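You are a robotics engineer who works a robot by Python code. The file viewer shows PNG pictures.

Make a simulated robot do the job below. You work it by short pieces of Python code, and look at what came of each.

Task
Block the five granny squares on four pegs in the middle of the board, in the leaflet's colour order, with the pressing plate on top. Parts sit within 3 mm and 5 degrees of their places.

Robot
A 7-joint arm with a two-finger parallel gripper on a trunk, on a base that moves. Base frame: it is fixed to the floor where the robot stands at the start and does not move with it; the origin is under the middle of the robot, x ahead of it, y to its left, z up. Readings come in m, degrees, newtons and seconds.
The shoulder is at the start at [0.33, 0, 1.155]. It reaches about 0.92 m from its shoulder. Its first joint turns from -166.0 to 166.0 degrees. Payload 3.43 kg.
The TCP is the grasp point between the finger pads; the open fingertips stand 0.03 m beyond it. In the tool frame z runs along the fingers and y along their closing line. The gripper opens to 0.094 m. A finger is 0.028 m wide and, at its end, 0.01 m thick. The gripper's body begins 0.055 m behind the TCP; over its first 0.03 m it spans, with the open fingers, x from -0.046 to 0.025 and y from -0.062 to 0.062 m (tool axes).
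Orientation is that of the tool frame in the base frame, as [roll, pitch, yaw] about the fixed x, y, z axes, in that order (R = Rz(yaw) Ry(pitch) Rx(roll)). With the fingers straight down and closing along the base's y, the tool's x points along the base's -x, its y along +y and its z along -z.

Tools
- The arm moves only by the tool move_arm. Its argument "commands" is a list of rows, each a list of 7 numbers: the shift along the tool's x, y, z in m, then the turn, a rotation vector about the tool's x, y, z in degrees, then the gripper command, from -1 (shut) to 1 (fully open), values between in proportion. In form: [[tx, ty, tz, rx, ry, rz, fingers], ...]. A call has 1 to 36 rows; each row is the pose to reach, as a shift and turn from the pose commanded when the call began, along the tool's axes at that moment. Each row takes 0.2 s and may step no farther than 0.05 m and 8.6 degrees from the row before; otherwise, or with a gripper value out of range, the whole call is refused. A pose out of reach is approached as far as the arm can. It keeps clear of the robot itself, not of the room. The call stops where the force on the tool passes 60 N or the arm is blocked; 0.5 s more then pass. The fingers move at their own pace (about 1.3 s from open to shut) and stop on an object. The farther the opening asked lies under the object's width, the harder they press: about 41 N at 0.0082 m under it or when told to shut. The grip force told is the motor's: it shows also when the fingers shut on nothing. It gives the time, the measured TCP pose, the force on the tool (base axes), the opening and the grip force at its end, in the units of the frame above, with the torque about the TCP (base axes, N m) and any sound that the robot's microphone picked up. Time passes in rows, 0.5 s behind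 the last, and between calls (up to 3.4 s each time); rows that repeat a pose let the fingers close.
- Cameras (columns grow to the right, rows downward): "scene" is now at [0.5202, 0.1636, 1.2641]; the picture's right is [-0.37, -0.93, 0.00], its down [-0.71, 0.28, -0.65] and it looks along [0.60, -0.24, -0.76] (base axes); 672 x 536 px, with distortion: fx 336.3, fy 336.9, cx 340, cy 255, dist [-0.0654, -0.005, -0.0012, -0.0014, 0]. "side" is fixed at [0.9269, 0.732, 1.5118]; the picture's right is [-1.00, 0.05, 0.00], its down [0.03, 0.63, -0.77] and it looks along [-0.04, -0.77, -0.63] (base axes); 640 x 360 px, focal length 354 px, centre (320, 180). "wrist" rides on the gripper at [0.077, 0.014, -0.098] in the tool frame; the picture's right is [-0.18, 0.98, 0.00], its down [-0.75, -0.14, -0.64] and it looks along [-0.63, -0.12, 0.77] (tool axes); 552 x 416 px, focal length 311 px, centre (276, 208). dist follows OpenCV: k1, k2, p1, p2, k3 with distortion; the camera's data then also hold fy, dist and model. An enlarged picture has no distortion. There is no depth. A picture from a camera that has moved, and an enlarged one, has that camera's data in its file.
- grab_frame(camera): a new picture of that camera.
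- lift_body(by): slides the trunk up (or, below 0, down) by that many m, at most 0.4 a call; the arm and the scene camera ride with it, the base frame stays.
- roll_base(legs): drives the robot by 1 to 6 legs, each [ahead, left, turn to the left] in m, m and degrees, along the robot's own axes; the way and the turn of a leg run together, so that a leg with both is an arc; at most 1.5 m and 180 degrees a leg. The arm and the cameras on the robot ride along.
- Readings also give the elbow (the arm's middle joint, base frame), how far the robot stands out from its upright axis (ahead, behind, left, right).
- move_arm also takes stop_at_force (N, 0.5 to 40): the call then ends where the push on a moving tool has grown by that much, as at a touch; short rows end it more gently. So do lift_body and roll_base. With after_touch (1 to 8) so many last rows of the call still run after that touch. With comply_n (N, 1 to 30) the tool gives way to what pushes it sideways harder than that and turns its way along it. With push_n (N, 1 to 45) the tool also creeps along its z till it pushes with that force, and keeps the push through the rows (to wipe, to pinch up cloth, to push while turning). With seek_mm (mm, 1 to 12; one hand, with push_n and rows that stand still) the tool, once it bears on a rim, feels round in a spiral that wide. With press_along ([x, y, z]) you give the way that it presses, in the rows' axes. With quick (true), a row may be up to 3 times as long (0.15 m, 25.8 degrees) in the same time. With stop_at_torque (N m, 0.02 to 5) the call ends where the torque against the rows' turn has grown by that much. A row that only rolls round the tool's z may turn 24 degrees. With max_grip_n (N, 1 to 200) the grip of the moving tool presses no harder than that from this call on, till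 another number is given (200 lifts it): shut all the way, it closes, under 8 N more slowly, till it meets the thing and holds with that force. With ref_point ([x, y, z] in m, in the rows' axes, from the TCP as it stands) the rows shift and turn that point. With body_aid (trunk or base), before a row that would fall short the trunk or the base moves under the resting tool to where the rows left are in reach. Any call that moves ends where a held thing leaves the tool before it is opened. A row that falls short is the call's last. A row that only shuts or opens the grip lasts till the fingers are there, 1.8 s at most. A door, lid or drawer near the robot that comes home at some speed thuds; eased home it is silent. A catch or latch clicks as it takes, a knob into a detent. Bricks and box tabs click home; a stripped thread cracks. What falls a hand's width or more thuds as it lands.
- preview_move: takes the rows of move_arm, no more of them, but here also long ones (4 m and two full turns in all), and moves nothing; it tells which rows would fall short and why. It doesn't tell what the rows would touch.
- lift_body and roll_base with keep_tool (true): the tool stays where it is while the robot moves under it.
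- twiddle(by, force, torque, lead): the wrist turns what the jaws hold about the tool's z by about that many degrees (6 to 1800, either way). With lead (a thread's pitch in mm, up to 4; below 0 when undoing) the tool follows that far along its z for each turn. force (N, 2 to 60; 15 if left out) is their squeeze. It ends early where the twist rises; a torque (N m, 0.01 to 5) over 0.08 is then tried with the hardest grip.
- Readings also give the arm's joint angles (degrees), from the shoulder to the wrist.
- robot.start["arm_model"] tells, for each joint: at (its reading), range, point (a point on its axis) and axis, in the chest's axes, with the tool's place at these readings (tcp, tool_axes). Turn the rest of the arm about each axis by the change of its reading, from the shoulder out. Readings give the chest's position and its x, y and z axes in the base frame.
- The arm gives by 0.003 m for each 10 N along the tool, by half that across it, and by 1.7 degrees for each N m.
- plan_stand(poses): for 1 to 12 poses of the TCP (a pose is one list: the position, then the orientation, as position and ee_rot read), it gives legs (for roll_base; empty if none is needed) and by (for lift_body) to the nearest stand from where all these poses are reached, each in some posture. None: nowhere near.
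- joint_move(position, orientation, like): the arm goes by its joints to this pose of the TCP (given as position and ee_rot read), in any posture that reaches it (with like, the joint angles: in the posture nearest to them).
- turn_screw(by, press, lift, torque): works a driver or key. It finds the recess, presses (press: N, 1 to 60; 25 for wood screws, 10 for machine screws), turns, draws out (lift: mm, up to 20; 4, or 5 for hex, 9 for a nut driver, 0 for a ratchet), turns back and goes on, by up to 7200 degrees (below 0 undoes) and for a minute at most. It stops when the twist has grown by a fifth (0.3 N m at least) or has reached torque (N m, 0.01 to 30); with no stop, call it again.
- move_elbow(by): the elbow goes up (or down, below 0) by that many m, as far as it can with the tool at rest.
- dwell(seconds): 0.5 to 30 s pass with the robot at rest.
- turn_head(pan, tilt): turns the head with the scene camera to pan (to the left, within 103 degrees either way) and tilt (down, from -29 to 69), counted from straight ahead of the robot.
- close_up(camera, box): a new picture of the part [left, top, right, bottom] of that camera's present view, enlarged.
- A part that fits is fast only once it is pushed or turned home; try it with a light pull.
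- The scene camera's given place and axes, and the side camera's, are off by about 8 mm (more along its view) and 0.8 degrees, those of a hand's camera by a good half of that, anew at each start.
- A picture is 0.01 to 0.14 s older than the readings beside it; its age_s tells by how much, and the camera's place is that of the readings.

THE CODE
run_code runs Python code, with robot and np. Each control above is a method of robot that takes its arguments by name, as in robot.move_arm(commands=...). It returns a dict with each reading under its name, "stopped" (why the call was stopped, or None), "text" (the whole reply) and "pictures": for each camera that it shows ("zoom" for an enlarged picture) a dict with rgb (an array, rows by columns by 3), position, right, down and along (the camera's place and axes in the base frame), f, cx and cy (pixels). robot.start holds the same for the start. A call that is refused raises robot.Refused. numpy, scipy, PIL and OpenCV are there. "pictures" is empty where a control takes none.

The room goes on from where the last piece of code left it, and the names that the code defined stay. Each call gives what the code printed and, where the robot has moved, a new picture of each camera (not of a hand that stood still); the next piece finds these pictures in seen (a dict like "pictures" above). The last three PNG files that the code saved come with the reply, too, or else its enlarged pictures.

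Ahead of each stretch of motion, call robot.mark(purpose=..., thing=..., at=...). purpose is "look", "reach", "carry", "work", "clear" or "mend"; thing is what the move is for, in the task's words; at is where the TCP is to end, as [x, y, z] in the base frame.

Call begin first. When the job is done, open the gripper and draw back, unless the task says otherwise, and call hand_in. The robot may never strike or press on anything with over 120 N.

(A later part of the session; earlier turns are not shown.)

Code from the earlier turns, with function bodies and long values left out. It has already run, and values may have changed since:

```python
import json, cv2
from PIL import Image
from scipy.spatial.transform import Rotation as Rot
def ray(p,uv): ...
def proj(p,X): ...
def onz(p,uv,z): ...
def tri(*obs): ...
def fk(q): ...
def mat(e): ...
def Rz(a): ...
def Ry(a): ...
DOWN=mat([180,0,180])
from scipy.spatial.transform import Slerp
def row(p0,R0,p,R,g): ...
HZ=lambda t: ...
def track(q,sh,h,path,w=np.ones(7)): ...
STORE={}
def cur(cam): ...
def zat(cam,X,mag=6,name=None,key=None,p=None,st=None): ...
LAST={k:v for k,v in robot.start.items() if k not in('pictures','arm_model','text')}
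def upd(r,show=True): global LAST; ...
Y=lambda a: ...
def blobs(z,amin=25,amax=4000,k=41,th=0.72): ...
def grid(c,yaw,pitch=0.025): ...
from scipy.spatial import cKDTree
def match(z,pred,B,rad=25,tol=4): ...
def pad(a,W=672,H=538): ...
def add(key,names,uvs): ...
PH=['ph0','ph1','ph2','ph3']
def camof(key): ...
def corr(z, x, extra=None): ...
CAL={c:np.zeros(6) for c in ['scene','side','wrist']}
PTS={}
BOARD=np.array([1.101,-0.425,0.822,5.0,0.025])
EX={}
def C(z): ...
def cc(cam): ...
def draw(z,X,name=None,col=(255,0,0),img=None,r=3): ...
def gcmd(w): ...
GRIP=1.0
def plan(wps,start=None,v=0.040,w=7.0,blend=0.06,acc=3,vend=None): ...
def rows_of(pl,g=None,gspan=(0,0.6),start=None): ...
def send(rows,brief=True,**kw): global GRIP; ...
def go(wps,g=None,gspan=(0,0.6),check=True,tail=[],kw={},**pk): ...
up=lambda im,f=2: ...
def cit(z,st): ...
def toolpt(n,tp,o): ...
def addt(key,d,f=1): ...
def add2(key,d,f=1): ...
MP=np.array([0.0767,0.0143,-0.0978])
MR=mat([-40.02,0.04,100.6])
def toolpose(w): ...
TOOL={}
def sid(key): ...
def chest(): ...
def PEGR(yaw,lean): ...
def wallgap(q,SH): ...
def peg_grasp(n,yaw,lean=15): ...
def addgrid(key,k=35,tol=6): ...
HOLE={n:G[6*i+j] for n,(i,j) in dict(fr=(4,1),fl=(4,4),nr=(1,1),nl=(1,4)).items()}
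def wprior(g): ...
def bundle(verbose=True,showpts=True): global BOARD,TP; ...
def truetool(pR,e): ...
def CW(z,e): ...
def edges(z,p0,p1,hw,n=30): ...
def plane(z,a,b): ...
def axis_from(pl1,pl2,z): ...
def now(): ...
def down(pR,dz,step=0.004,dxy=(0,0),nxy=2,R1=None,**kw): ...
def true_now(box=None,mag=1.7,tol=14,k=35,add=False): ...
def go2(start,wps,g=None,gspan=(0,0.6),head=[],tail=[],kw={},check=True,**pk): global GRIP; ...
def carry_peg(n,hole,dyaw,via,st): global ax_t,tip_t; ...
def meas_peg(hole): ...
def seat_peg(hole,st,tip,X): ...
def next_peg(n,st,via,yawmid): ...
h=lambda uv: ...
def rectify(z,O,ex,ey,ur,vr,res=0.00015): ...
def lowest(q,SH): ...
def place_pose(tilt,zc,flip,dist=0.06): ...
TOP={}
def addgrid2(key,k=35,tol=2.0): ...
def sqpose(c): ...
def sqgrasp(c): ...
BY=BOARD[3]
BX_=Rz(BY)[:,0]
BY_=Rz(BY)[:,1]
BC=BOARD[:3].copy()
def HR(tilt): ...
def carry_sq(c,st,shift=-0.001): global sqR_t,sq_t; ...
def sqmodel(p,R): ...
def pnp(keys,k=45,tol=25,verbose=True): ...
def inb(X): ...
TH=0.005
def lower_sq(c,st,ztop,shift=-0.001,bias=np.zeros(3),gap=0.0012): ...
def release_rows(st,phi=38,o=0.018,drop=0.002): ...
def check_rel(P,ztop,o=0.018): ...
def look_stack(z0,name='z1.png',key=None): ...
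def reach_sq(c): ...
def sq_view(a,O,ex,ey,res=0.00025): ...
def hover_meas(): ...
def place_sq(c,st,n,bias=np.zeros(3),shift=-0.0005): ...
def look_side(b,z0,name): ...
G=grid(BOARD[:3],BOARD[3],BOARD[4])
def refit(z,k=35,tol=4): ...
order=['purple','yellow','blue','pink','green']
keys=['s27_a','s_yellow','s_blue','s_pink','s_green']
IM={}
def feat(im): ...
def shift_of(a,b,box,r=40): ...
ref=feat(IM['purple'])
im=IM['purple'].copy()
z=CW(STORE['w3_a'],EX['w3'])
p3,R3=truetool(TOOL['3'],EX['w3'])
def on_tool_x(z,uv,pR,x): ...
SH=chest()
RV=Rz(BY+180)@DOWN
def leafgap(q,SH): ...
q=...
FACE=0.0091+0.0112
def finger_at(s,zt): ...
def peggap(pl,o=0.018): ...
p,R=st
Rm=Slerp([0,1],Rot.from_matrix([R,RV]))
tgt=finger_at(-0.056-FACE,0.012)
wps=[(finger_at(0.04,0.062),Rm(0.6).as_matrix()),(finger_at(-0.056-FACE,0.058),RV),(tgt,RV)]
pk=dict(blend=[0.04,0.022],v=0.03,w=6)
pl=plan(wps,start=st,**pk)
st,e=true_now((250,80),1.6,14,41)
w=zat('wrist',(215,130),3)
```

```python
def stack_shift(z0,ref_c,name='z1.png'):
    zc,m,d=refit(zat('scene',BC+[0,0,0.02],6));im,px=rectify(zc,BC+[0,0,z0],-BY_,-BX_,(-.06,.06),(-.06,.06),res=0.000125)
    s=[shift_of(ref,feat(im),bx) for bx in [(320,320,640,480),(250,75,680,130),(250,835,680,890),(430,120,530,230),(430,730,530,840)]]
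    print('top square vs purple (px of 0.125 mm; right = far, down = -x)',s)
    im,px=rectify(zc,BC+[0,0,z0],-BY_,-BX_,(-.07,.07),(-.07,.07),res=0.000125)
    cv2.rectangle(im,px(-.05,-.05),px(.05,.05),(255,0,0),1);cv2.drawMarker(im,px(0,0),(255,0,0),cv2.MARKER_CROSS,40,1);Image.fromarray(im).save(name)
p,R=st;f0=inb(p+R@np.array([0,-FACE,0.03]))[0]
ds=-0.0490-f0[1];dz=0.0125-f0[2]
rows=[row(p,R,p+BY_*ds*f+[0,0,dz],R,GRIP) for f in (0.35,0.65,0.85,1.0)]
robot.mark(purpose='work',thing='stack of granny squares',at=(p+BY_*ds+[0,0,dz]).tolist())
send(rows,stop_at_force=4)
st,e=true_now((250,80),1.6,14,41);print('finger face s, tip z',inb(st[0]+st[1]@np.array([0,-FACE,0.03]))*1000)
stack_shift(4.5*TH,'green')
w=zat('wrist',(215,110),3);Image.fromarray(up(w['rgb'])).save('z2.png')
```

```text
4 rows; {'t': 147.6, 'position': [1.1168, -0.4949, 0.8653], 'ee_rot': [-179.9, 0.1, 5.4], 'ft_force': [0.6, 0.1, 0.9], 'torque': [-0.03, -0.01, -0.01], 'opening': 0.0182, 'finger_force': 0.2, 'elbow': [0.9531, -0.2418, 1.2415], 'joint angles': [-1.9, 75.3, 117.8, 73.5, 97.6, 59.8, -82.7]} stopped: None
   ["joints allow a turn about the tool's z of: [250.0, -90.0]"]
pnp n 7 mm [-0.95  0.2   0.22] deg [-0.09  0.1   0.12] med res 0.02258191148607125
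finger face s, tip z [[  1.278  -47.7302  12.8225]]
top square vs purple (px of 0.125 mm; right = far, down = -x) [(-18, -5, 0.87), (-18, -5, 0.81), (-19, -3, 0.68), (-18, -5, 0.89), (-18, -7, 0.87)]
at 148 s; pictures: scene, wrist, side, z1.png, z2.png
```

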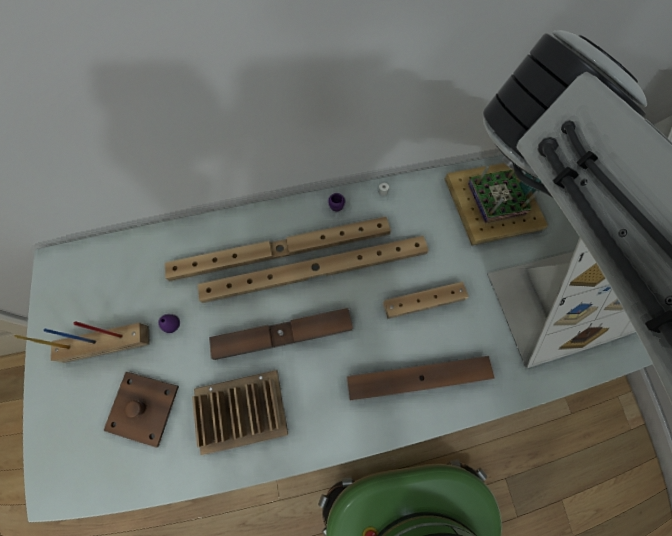

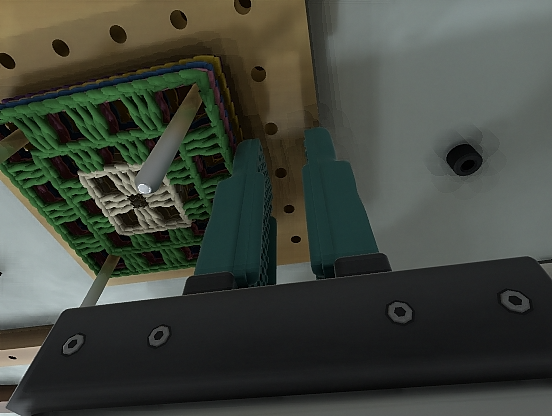

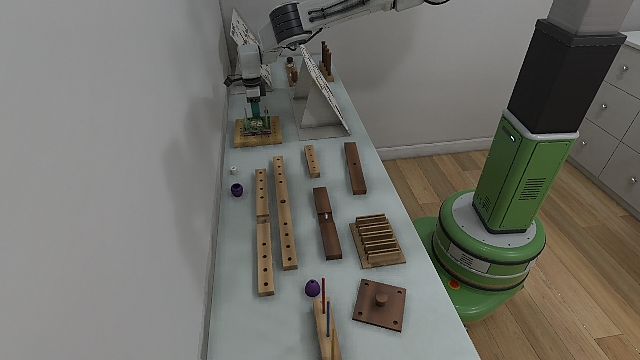

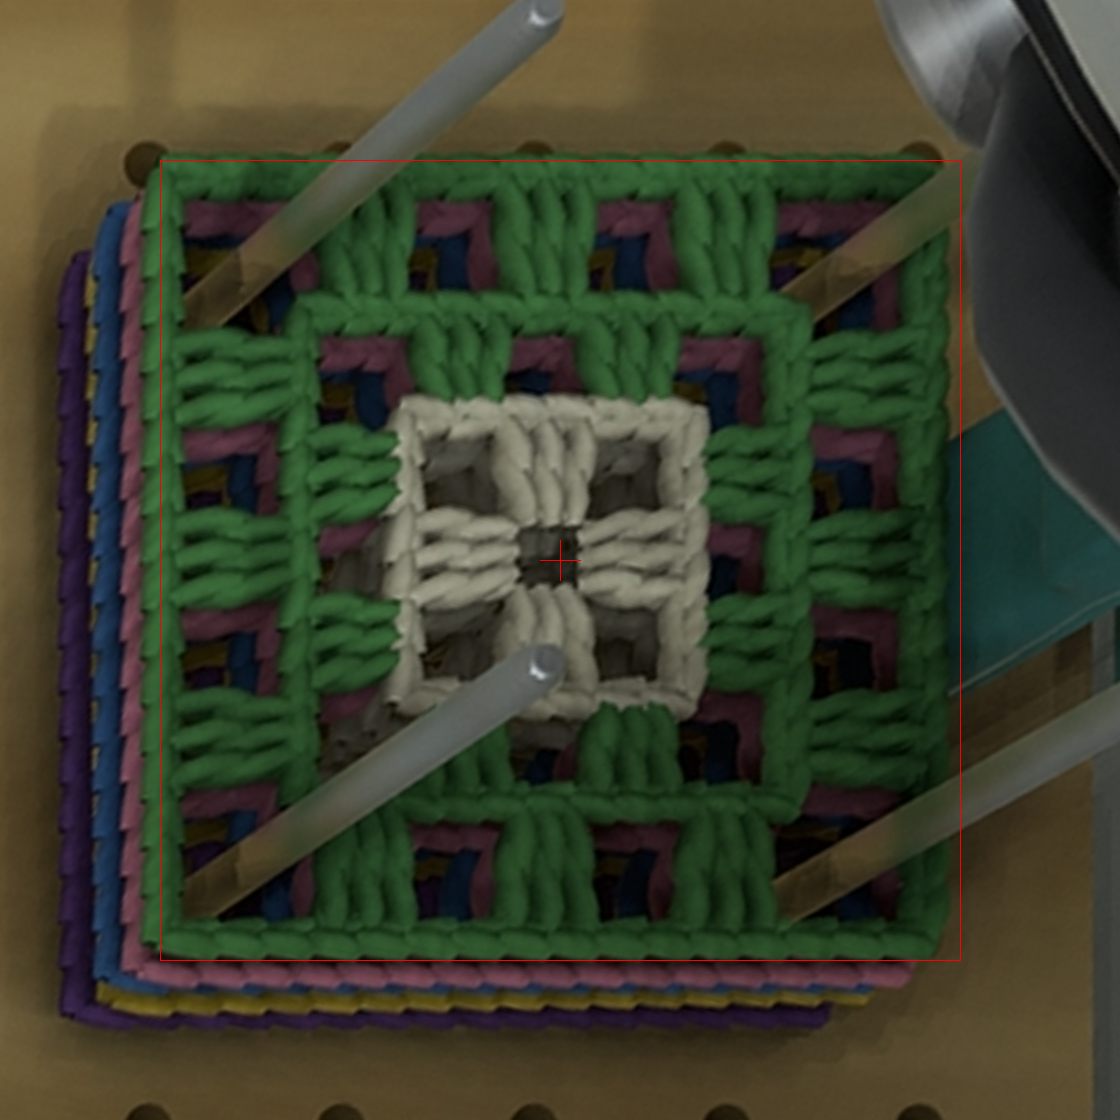

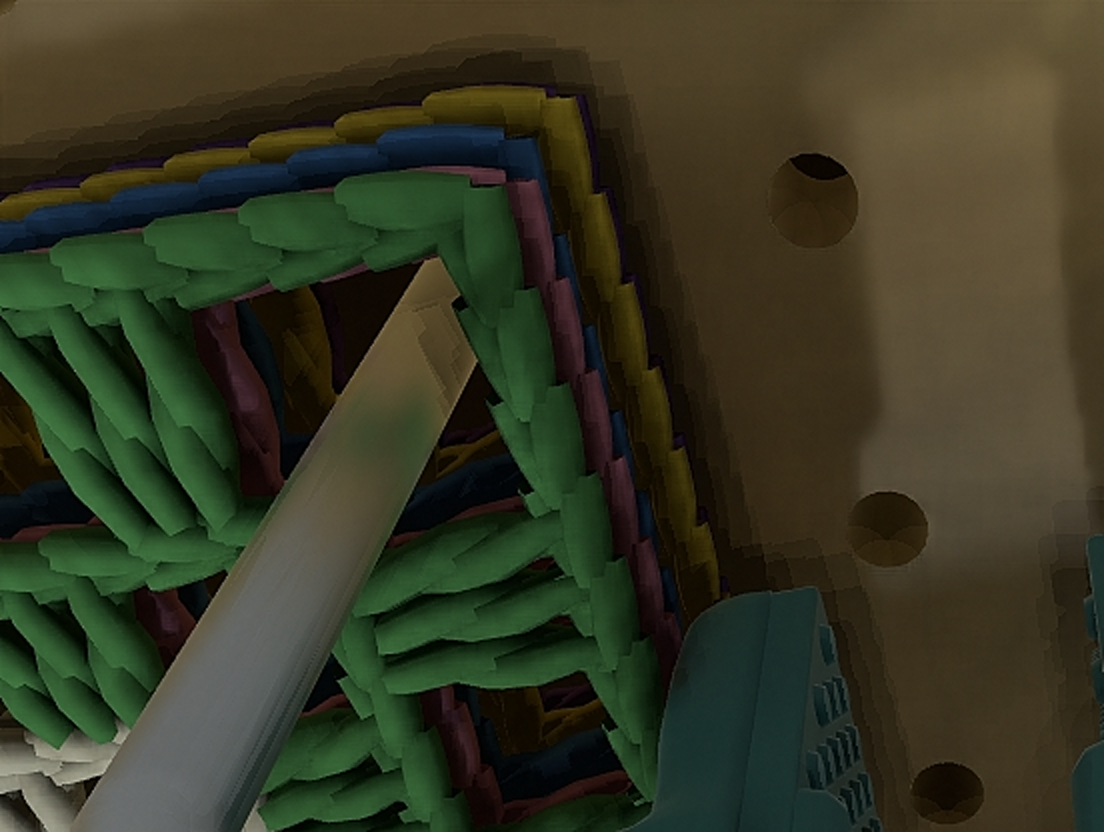

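```python
FE=0.0189
p,R=st
tgt=finger_at(0.056+FE,0.007)
wps=[(p-BY_*0.004+[0,0,0.004],RV),(finger_at(-0.052-FE,0.048),RV),(finger_at(0.056+FE,0.048),RV),(tgt,RV)]
pk=dict(blend=[0.003,0.018,0.018],v=0.028,w=6)
pl=plan(wps,start=st,**pk);print(len(pl),peggap(pl));print((inb(np.array([pp+RR@np.array([0,0,0.03]) for pp,RR,_ in pl]))*1000).round(0).T)
robot.mark(purpose='reach',thing='stack of granny squares',at=tgt.tolist())
if peggap(pl)>0.01: go2(st,wps,**pk)
st,e=true_now((280,80),1.3,14,41);print('finger face s, tip z',inb(st[0]+st[1]@np.array([0,FE,0.03]))*1000, inb(now()[0]+st[1]@np.array([0,FE,0.03]))*1000)
w=zat('wrist',(350,100),3);Image.fromarray(up(w['rgb'])).save('z2.png')
a=zat('scene',BC+[0,0,0.02],6,'z1.png')
```

```text
12 0.015
[[  1.   1.   0.   0.  -0.   0.  -0.   0.  -0.  -0.  -0.  -0.]
 [-72. -72. -64. -40. -15.  10.  35.  60.  74.  75.  75.  75.]
 [ 17.  31.  46.  48.  48.  48.  48.  48.  37.  21.  10.   7.]]
12 rows; {'t': 150.4, 'position': [1.1002, -0.3535, 0.8597], 'ee_rot': [-179.9, 0.2, 5.4], 'ft_force': [0.4, 0.1, 0.2], 'torque': [0.0, -0.01, 0.0], 'opening': 0.0182, 'finger_force': 0.1, 'elbow': [0.9447, -0.1143, 1.257], 'joint angles': [-22.1, 78.4, 125.1, 91.2, 104.8, 56.1, -82.7]} stopped: None
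   ["joints allow a turn about the tool's z of: [250.0, -120.0]"]
pnp n 1 mm [-0.45 -0.84  0.4 ] deg [-0.06  0.06  0.07] med res 0.0030612096137048184
finger face s, tip z [[-0.9695 55.6375  6.0536]] [[-0.53   56.071   5.8955]]
at 150 s; pictures: scene, wrist, side, z2.png, z1.png
```

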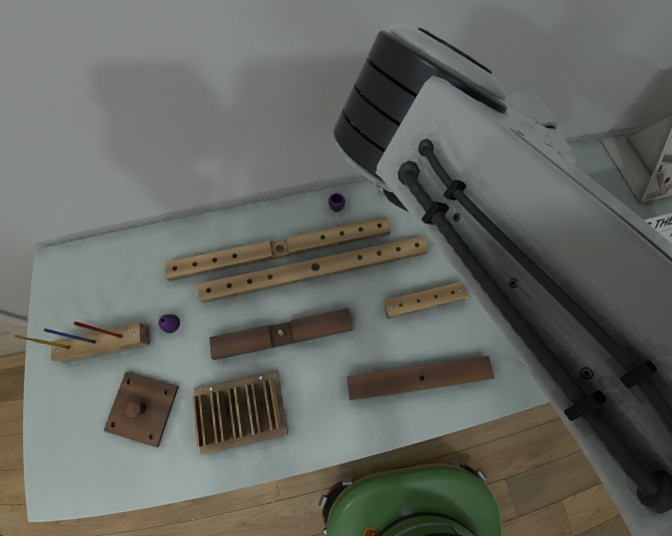

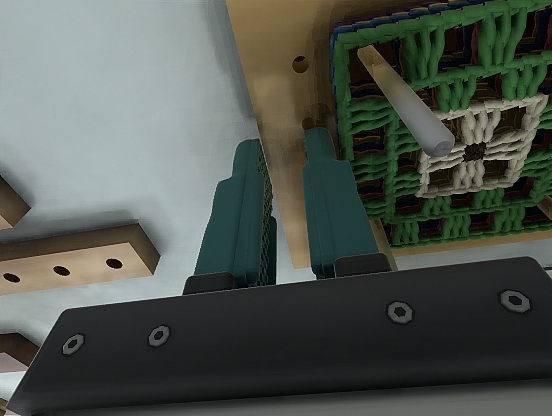

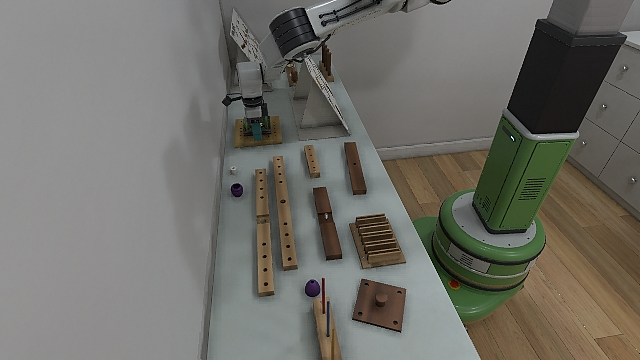

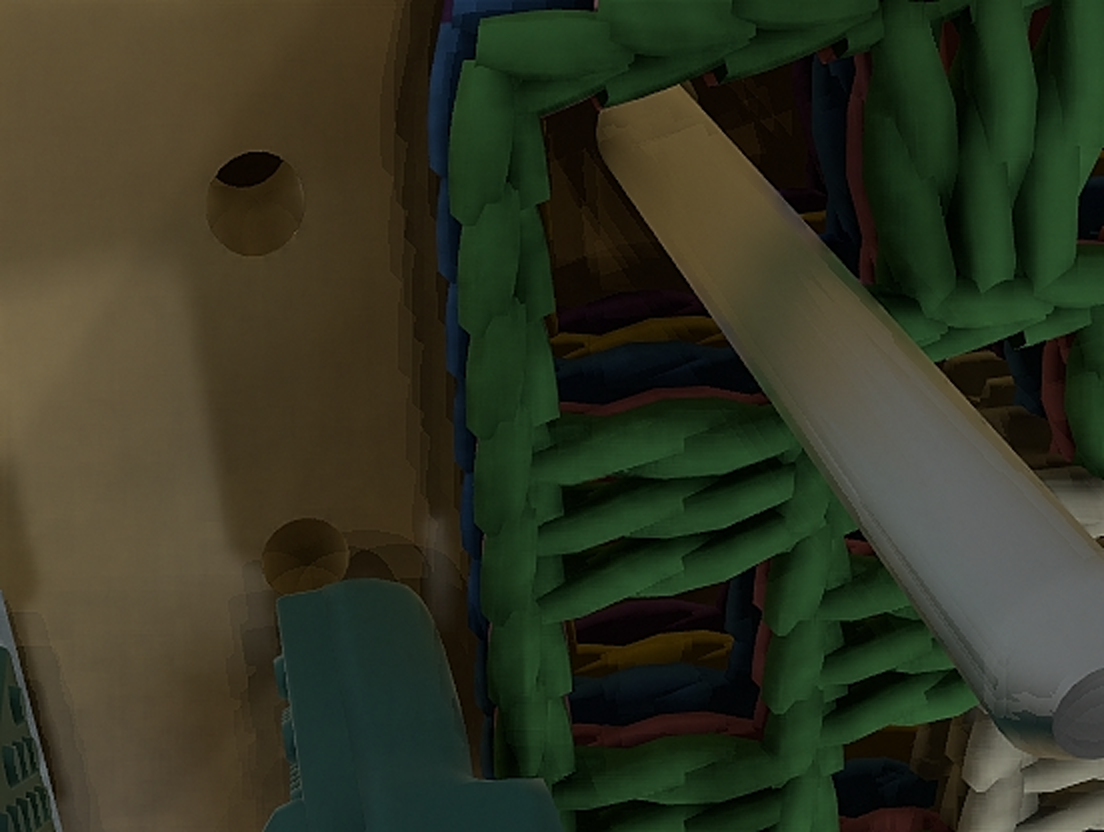

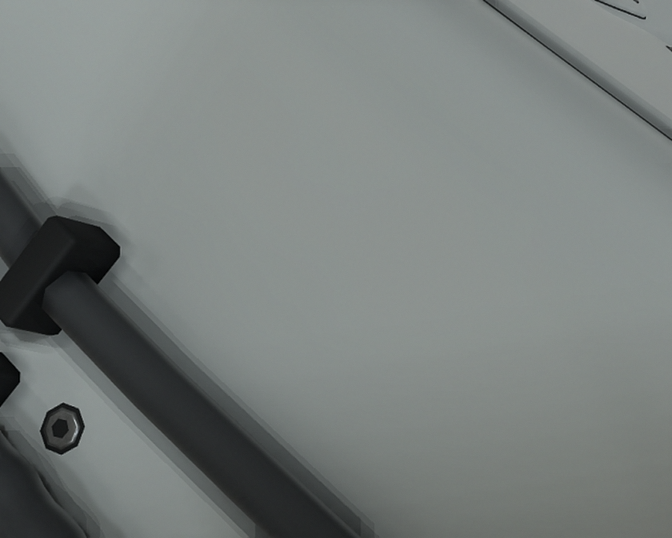

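```python
def wrist_offsets(name):
    z=zat('wrist',(400,105),1.7);zc=corr(z,CAL['wrist'],wprior_of(z))
    # tie the view to the board by the hole beside the stack
    im0,px=rectify(zc,BC,-BY_,-BX_,(-.075,-.05),(-.05,-.025),res=0.0001)
    im1,px=rectify(zc,BC+[0,0,4.5*TH],-BY_,-BX_,(-.06,.06),(-.06,.06),res=0.000125)
    cv2.rectangle(im1,(80,80),(880,880),(255,0,0),1);cv2.drawMarker(im1,(480,480),(255,0,0),cv2.MARKER_CROSS,40,1)
    cv2.circle(im0,(125,125),35,(255,0,0),1);im1[-250:,:250]=im0[:250,:250]
    Image.fromarray(im1).save(name);return im0,im1
def wprior_of(z):
    p,R=toolpose(z);st=z['state']
    return np.r_[(np.array(st['position'])-p)/2,Rot.from_matrix(mat(st['ee_rot'])@R.T).as_rotvec()/2]
b0=wrist_offsets('z1.png')
p,R=st
rows=[row(p,R,p-BY_*0.0055*f+[0,0,0.0005],R,GRIP) for f in (0.4,0.75,1.0)]
robot.mark(purpose='work',thing='stack of granny squares',at=(p-BY_*0.0055).tolist())
send(rows,stop_at_force=4)
b1=wrist_offsets('z2.png')
w=zat('wrist',(350,70),3);Image.fromarray(up(w['rgb'])).save('z3.png')
```

```text
3 rows; {'t': 151.3, 'position': [1.1006, -0.3583, 0.8595], 'ee_rot': [-179.8, 0.1, 5.4], 'ft_force': [-0.2, 0.2, 0.3], 'torque': [-0.02, 0.03, 0.03], 'opening': 0.0182, 'finger_force': 0.1, 'elbow': [0.9435, -0.1193, 1.2567], 'joint angles': [-21.4, 78.3, 124.8, 90.8, 104.6, 56.4, -82.9]} stopped: None
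   ["joints allow a turn about the tool's z of: [250.0, -120.0]"]
at 151 s; pictures: scene, wrist, side, z1.png, z2.png, z3.png
```

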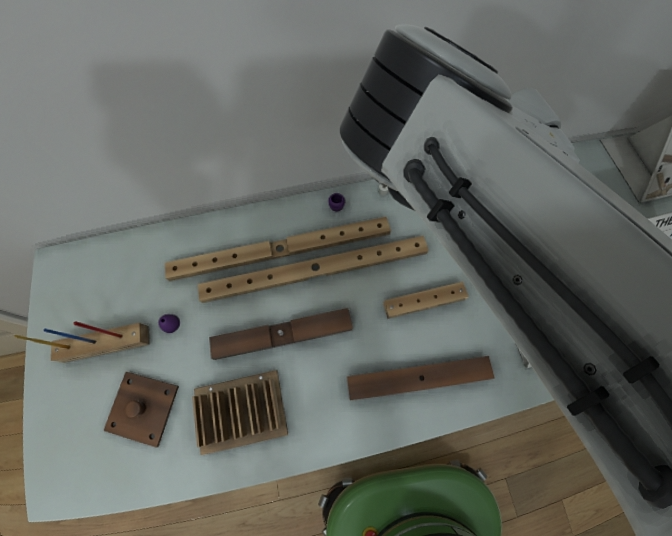

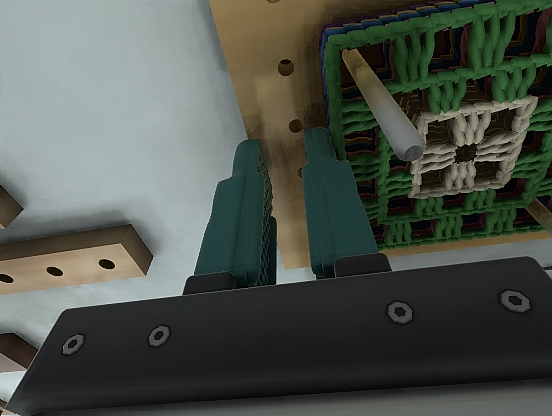

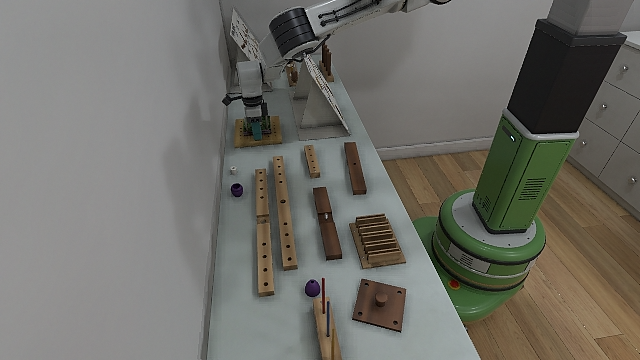

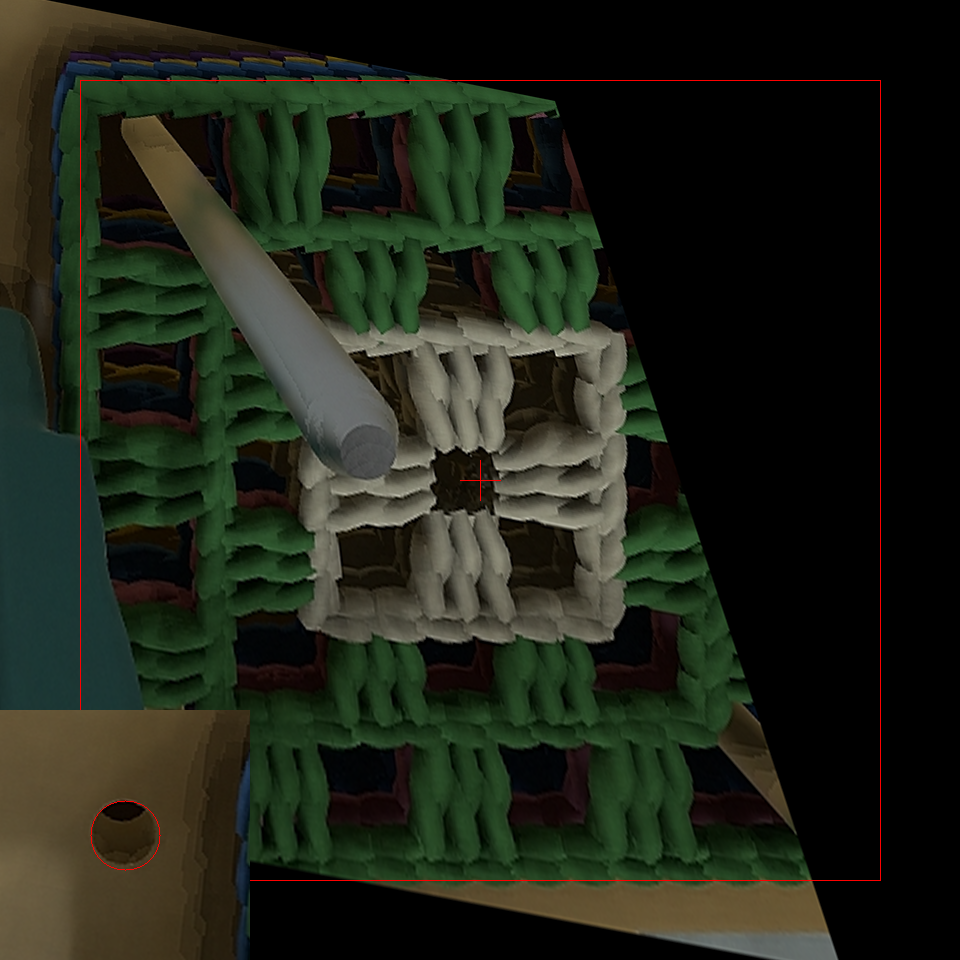

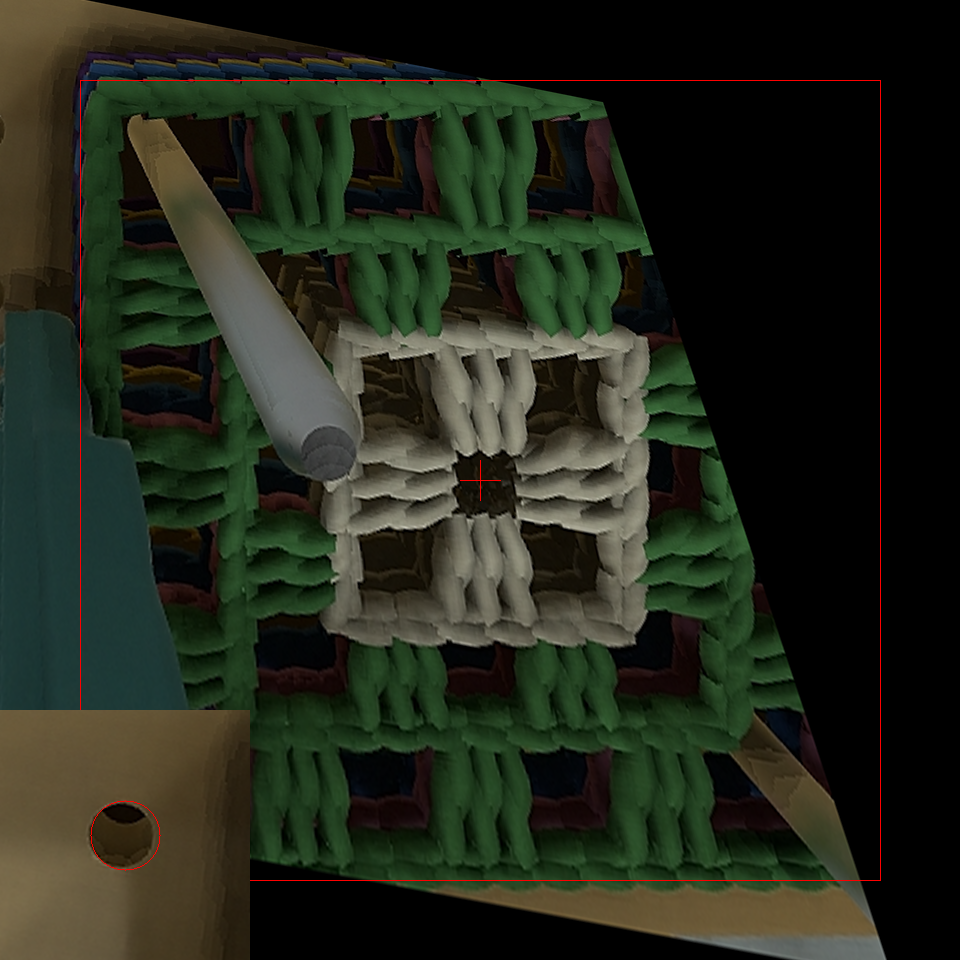

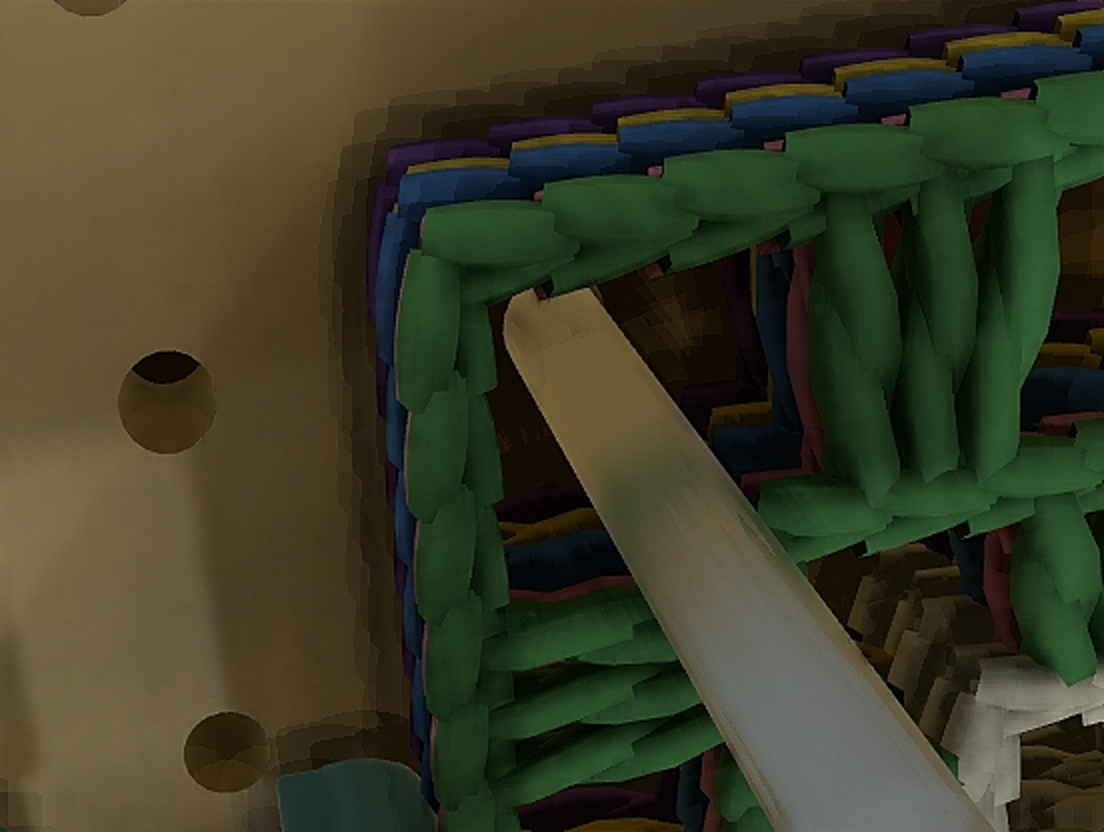

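```python
sc=C(cc('scene'));sd_=C(cc('side'))
print('red hook top',tri((sc,(75,323)),(sd_,(323,279))),'blue',tri((sc,(46,330)),(sd_,(328,302))))
Hs=np.array([PTS[k] for k in PH]);PC=Hs.mean(0)
v=(Hs[0]-Hs[1])+(Hs[3]-Hs[2]);u=(Hs[0]-Hs[3])+(Hs[1]-Hs[2])
PYAW=(np.degrees(np.arctan2(-v[0],v[1]))+np.degrees(np.arctan2(u[1],u[0])))/2;print(PC,PYAW)
print('knob top',tri((C(STORE['s40_plate']),(303,255)),(C(STORE['d40_plate']),(1014-672,141))))
pg=PC+[0,0,0.034];Rg=Rz(PYAW+180)@DOWN
st=now();p,R=st
Rm=Slerp([0,1],Rot.from_matrix([R,Rg]))
wps=[(p+BY_*0.007+[0,0,0.004],R),(p+BY_*0.03+[-0.005,0,0.07],R),([0.86,0.08,0.96],Rm(0.7).as_matrix()),(pg+[0,0,0.08],Rg),(pg,Rg)]
pk=dict(blend=[0.004,0.04,0.15,0.035],v=0.04)
pl=plan(wps,start=st,**pk);print(len(pl),peggap(pl))
cam=np.array([pp+RR@np.array([0.09,0.014,-0.105]) for pp,RR,_ in pl]);print(cam[-9:].round(3).T)
```

```text
red hook top (array([0.909 , 0.3434, 0.9507]), [0.0001, 0.0001]) blue (array([0.903 , 0.391 , 0.9497]), [0.0, 0.0])
[0.7813 0.3119 0.8072] -19.478332988007768
knob top (array([0.7815, 0.3122, 0.8323]), [0.0003, 0.0003])
26 0.0198
[[0.916 0.902 0.889 0.876 0.865 0.862 0.861 0.861 0.861]
 [0.127 0.161 0.196 0.23  0.258 0.269 0.269 0.269 0.269]
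 [1.05  1.045 1.039 1.033 1.022 0.994 0.967 0.951 0.946]]
at 151 s; pictures: none, as the robot has not moved
```

```python
robot.mark(purpose='reach',thing='pressing plate',at=pg.tolist())
go2(st,wps,g=gcmd(0.044),gspan=(0.3,0.7),**pk)
st=now();print('off',st[0]-pg,np.degrees(Rot.from_matrix(st[1]@Rg.T).as_rotvec()))
a=zat('wrist',(285,130),1.5,key='w50_a');Image.fromarray(up(draw(C(a),np.r_[Hs,[PC+[0,0,0.025]]],r=2))).save('z1.png')
sp=zat('scene',BC+[0,0,0.04],6,key='s50_pegs');dp=zat('side',BC+[0,0,0.03],6,key='d50_pegs')
Image.fromarray(up(sp['rgb'])).save('z2.png');Image.fromarray(up(dp['rgb'])).save('z3.png')
```

```text
26 rows; {'t': 157.6, 'position': [0.781, 0.3117, 0.8374], 'ee_rot': [180.0, -0.3, -19.5], 'ft_force': [-0.2, -1.7, 3.4], 'torque': [0.13, 0.02, 0.06], 'opening': 0.044, 'finger_force': 0.1, 'elbow': [0.5714, 0.1372, 1.2555], 'joint angles': [-99.1, 78.0, 128.0, 75.4, 93.4, 50.4, 38.1]} stopped: None
   ["joints allow a turn about the tool's z of: [130.0, -210.0]"]
off [-0.      0.0007 -0.0038] [-0.161  -0.3067 -0.077 ]
at 158 s; pictures: scene, wrist, side, z1.png, z2.png, z3.png
```

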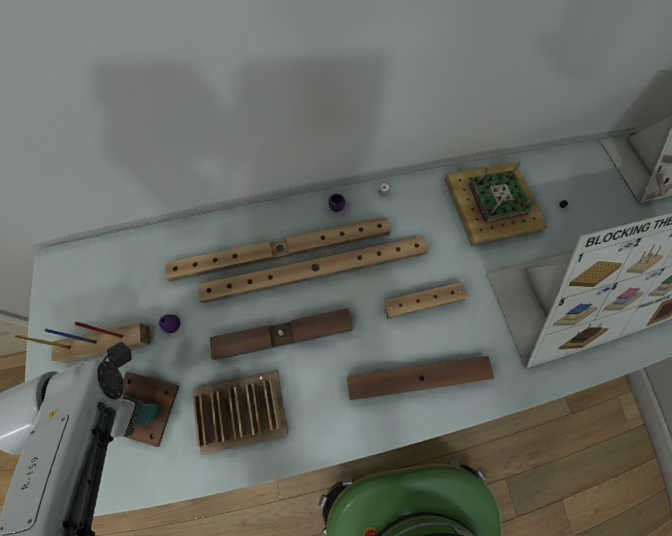

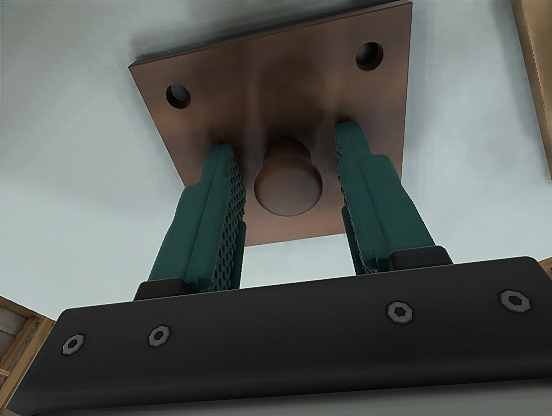

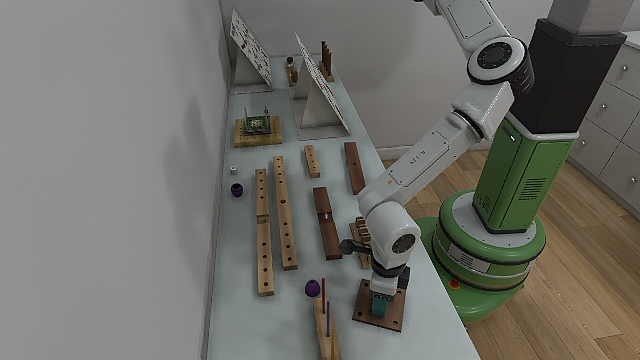

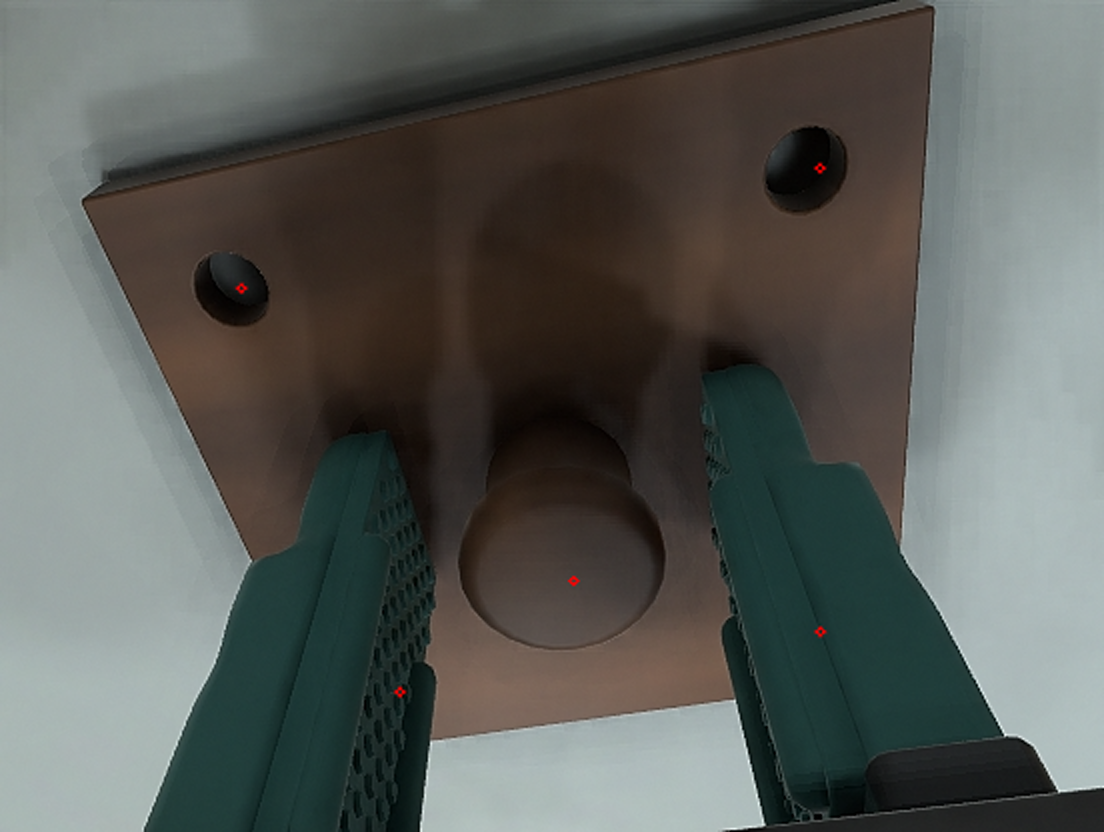

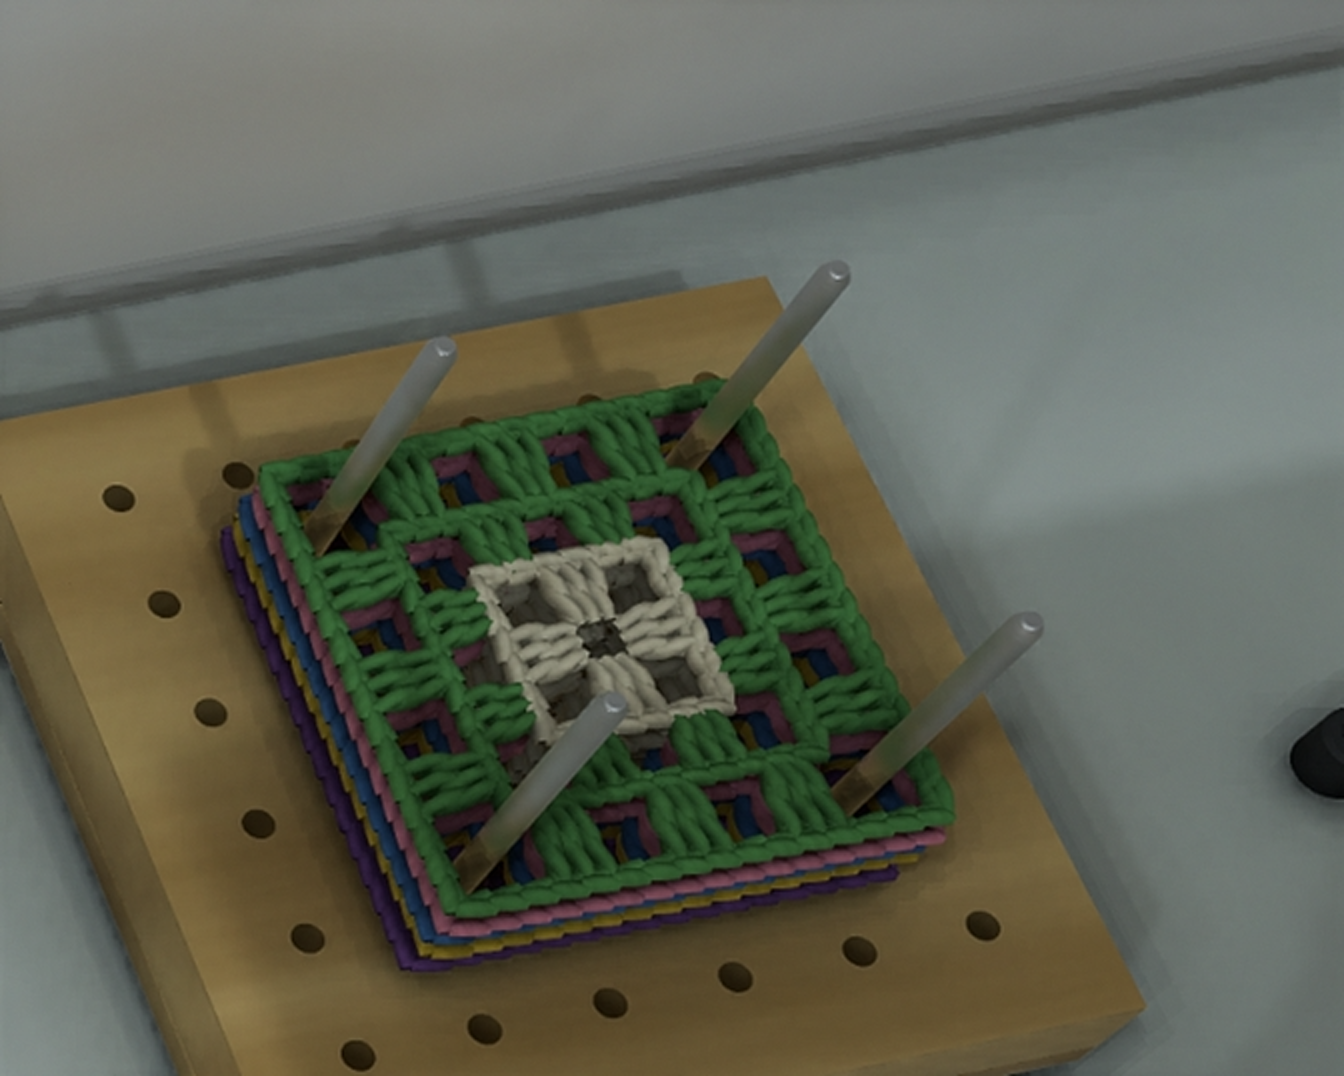

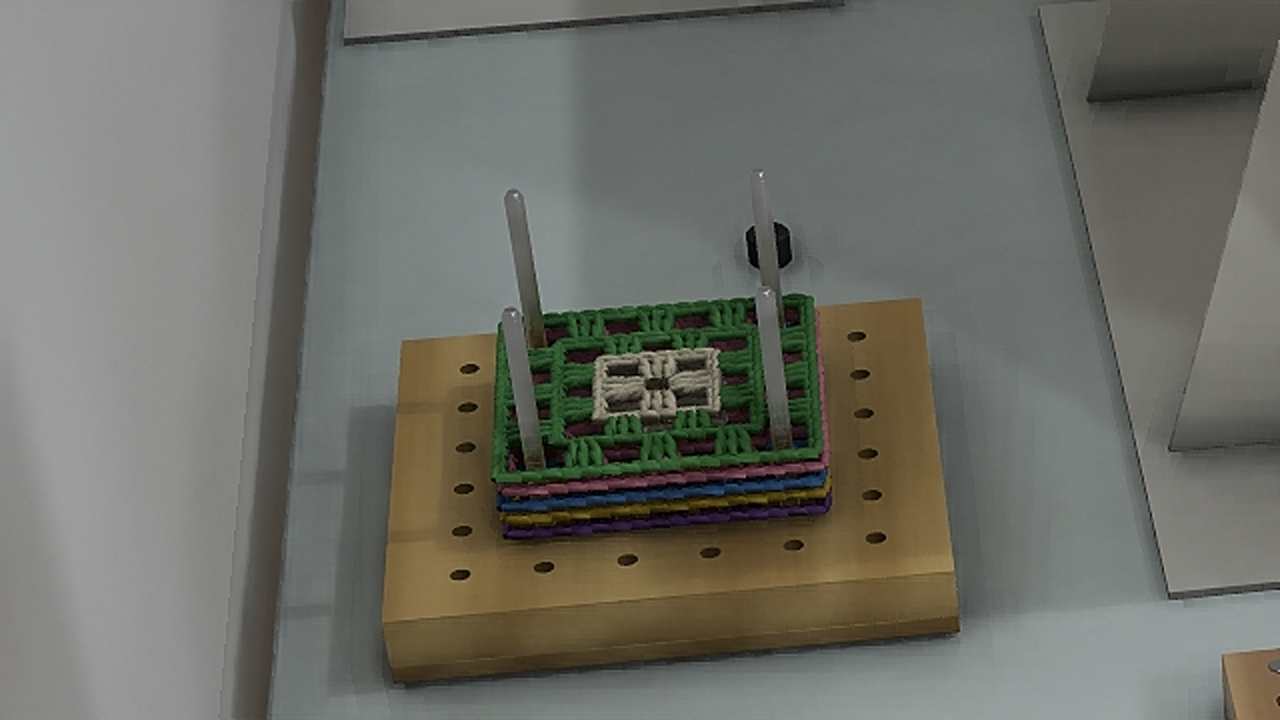

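```python
def tool_cam(z):
    """wrist picture with its camera in tool axes"""
    o=dict(z);o.update(position=MP.copy(),right=MR[:,0],down=MR[:,1],along=MR[:,2]);return corr(o,CAL['wrist'])
def plate_in_tool(z,uv1,uv2):
    tc=tool_cam(z)
    f=lambda zz:np.linalg.norm(onz(tc,uv1,zz)-onz(tc,uv2,zz))-0.075
    from scipy.optimize import brentq
    zz=brentq(f,0.0,0.06);A,B=onz(tc,uv1,zz),onz(tc,uv2,zz);ey=(B-A)/0.075;ex=np.array([ey[1],-ey[0],0])
    return (A+B)/2-ex*0.0375,np.degrees(np.arctan2(-ey[0],ey[1]))
c_t,yw=plate_in_tool(STORE['w50_a'],h((231.5,288.5)),h((805.5,168.5)));print(c_t,yw)
spc,_,_=refit(STORE['s50_pegs']);dpc=C(STORE['d50_pegs'])
for n,a_,b_ in [('fl',(444,347),(512,310)),('fr',(837,270),(513,191)),('nl',(614,702),(765,288)),('nr',(1031,622),(758,171))]:
    X=onz(spc,h(a_),BC[2]+0.074);X2,e_=tri((spc,h(a_)),(dpc,h(b_)));TOP[n]=X;print(n,(inb(X)-inb(HOLE[n]))*1000,(inb(X2)-inb(HOLE[n]))*1000,e_)
p,R=st
r0=row(p,R,p+R@np.array([c_t[0],c_t[1],0])+[0,0,0.005],Rg,GRIP)
robot.mark(purpose='reach',thing='pressing plate',at=pg.tolist())
r=send([r0,r0[:6]+[-1]])
a=zat('wrist',(275,80),2,key='w51_a');Image.fromarray(up(a['rgb'])).save('z1.png');print(now()[0]-pg)
```

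```text
[0.     0.0001 0.0313] -0.248793242190918
fl [[-0.5681  0.5276 74.    ]] [[-0.7201  0.6462 74.0619]] [0.0001, 0.0001]
fr [[-0.0877  0.3571 74.    ]] [[-0.1543  0.511  74.2726]] [0.0001, 0.0001]
nl [[-0.0169  0.4414 74.    ]] [[-0.1958  0.7237 74.42  ]] [0.0, 0.0]
nr [[-0.644  -0.8817 74.    ]] [[-0.402  -1.2447 73.6316]] [0.0001, 0.0001]
2 rows; {'t': 158.7, 'position': [0.7812, 0.3123, 0.8422], 'ee_rot': [179.9, 0.1, -19.6], 'ft_force': [0.4, 0.0, 0.3], 'torque': [-0.03, -0.02, 0.0], 'opening': 0.0258, 'finger_force': 40.9, 'elbow': [0.5736, 0.1352, 1.2567], 'joint angles': [-99.2, 78.7, 128.2, 76.3, 93.5, 50.7, 37.3]} stopped: None
   ["joints allow a turn about the tool's z of: [130.0, -210.0]"]
[0.0002 0.     0.0008]
at 159 s; pictures: scene, wrist, side, z1.png
```

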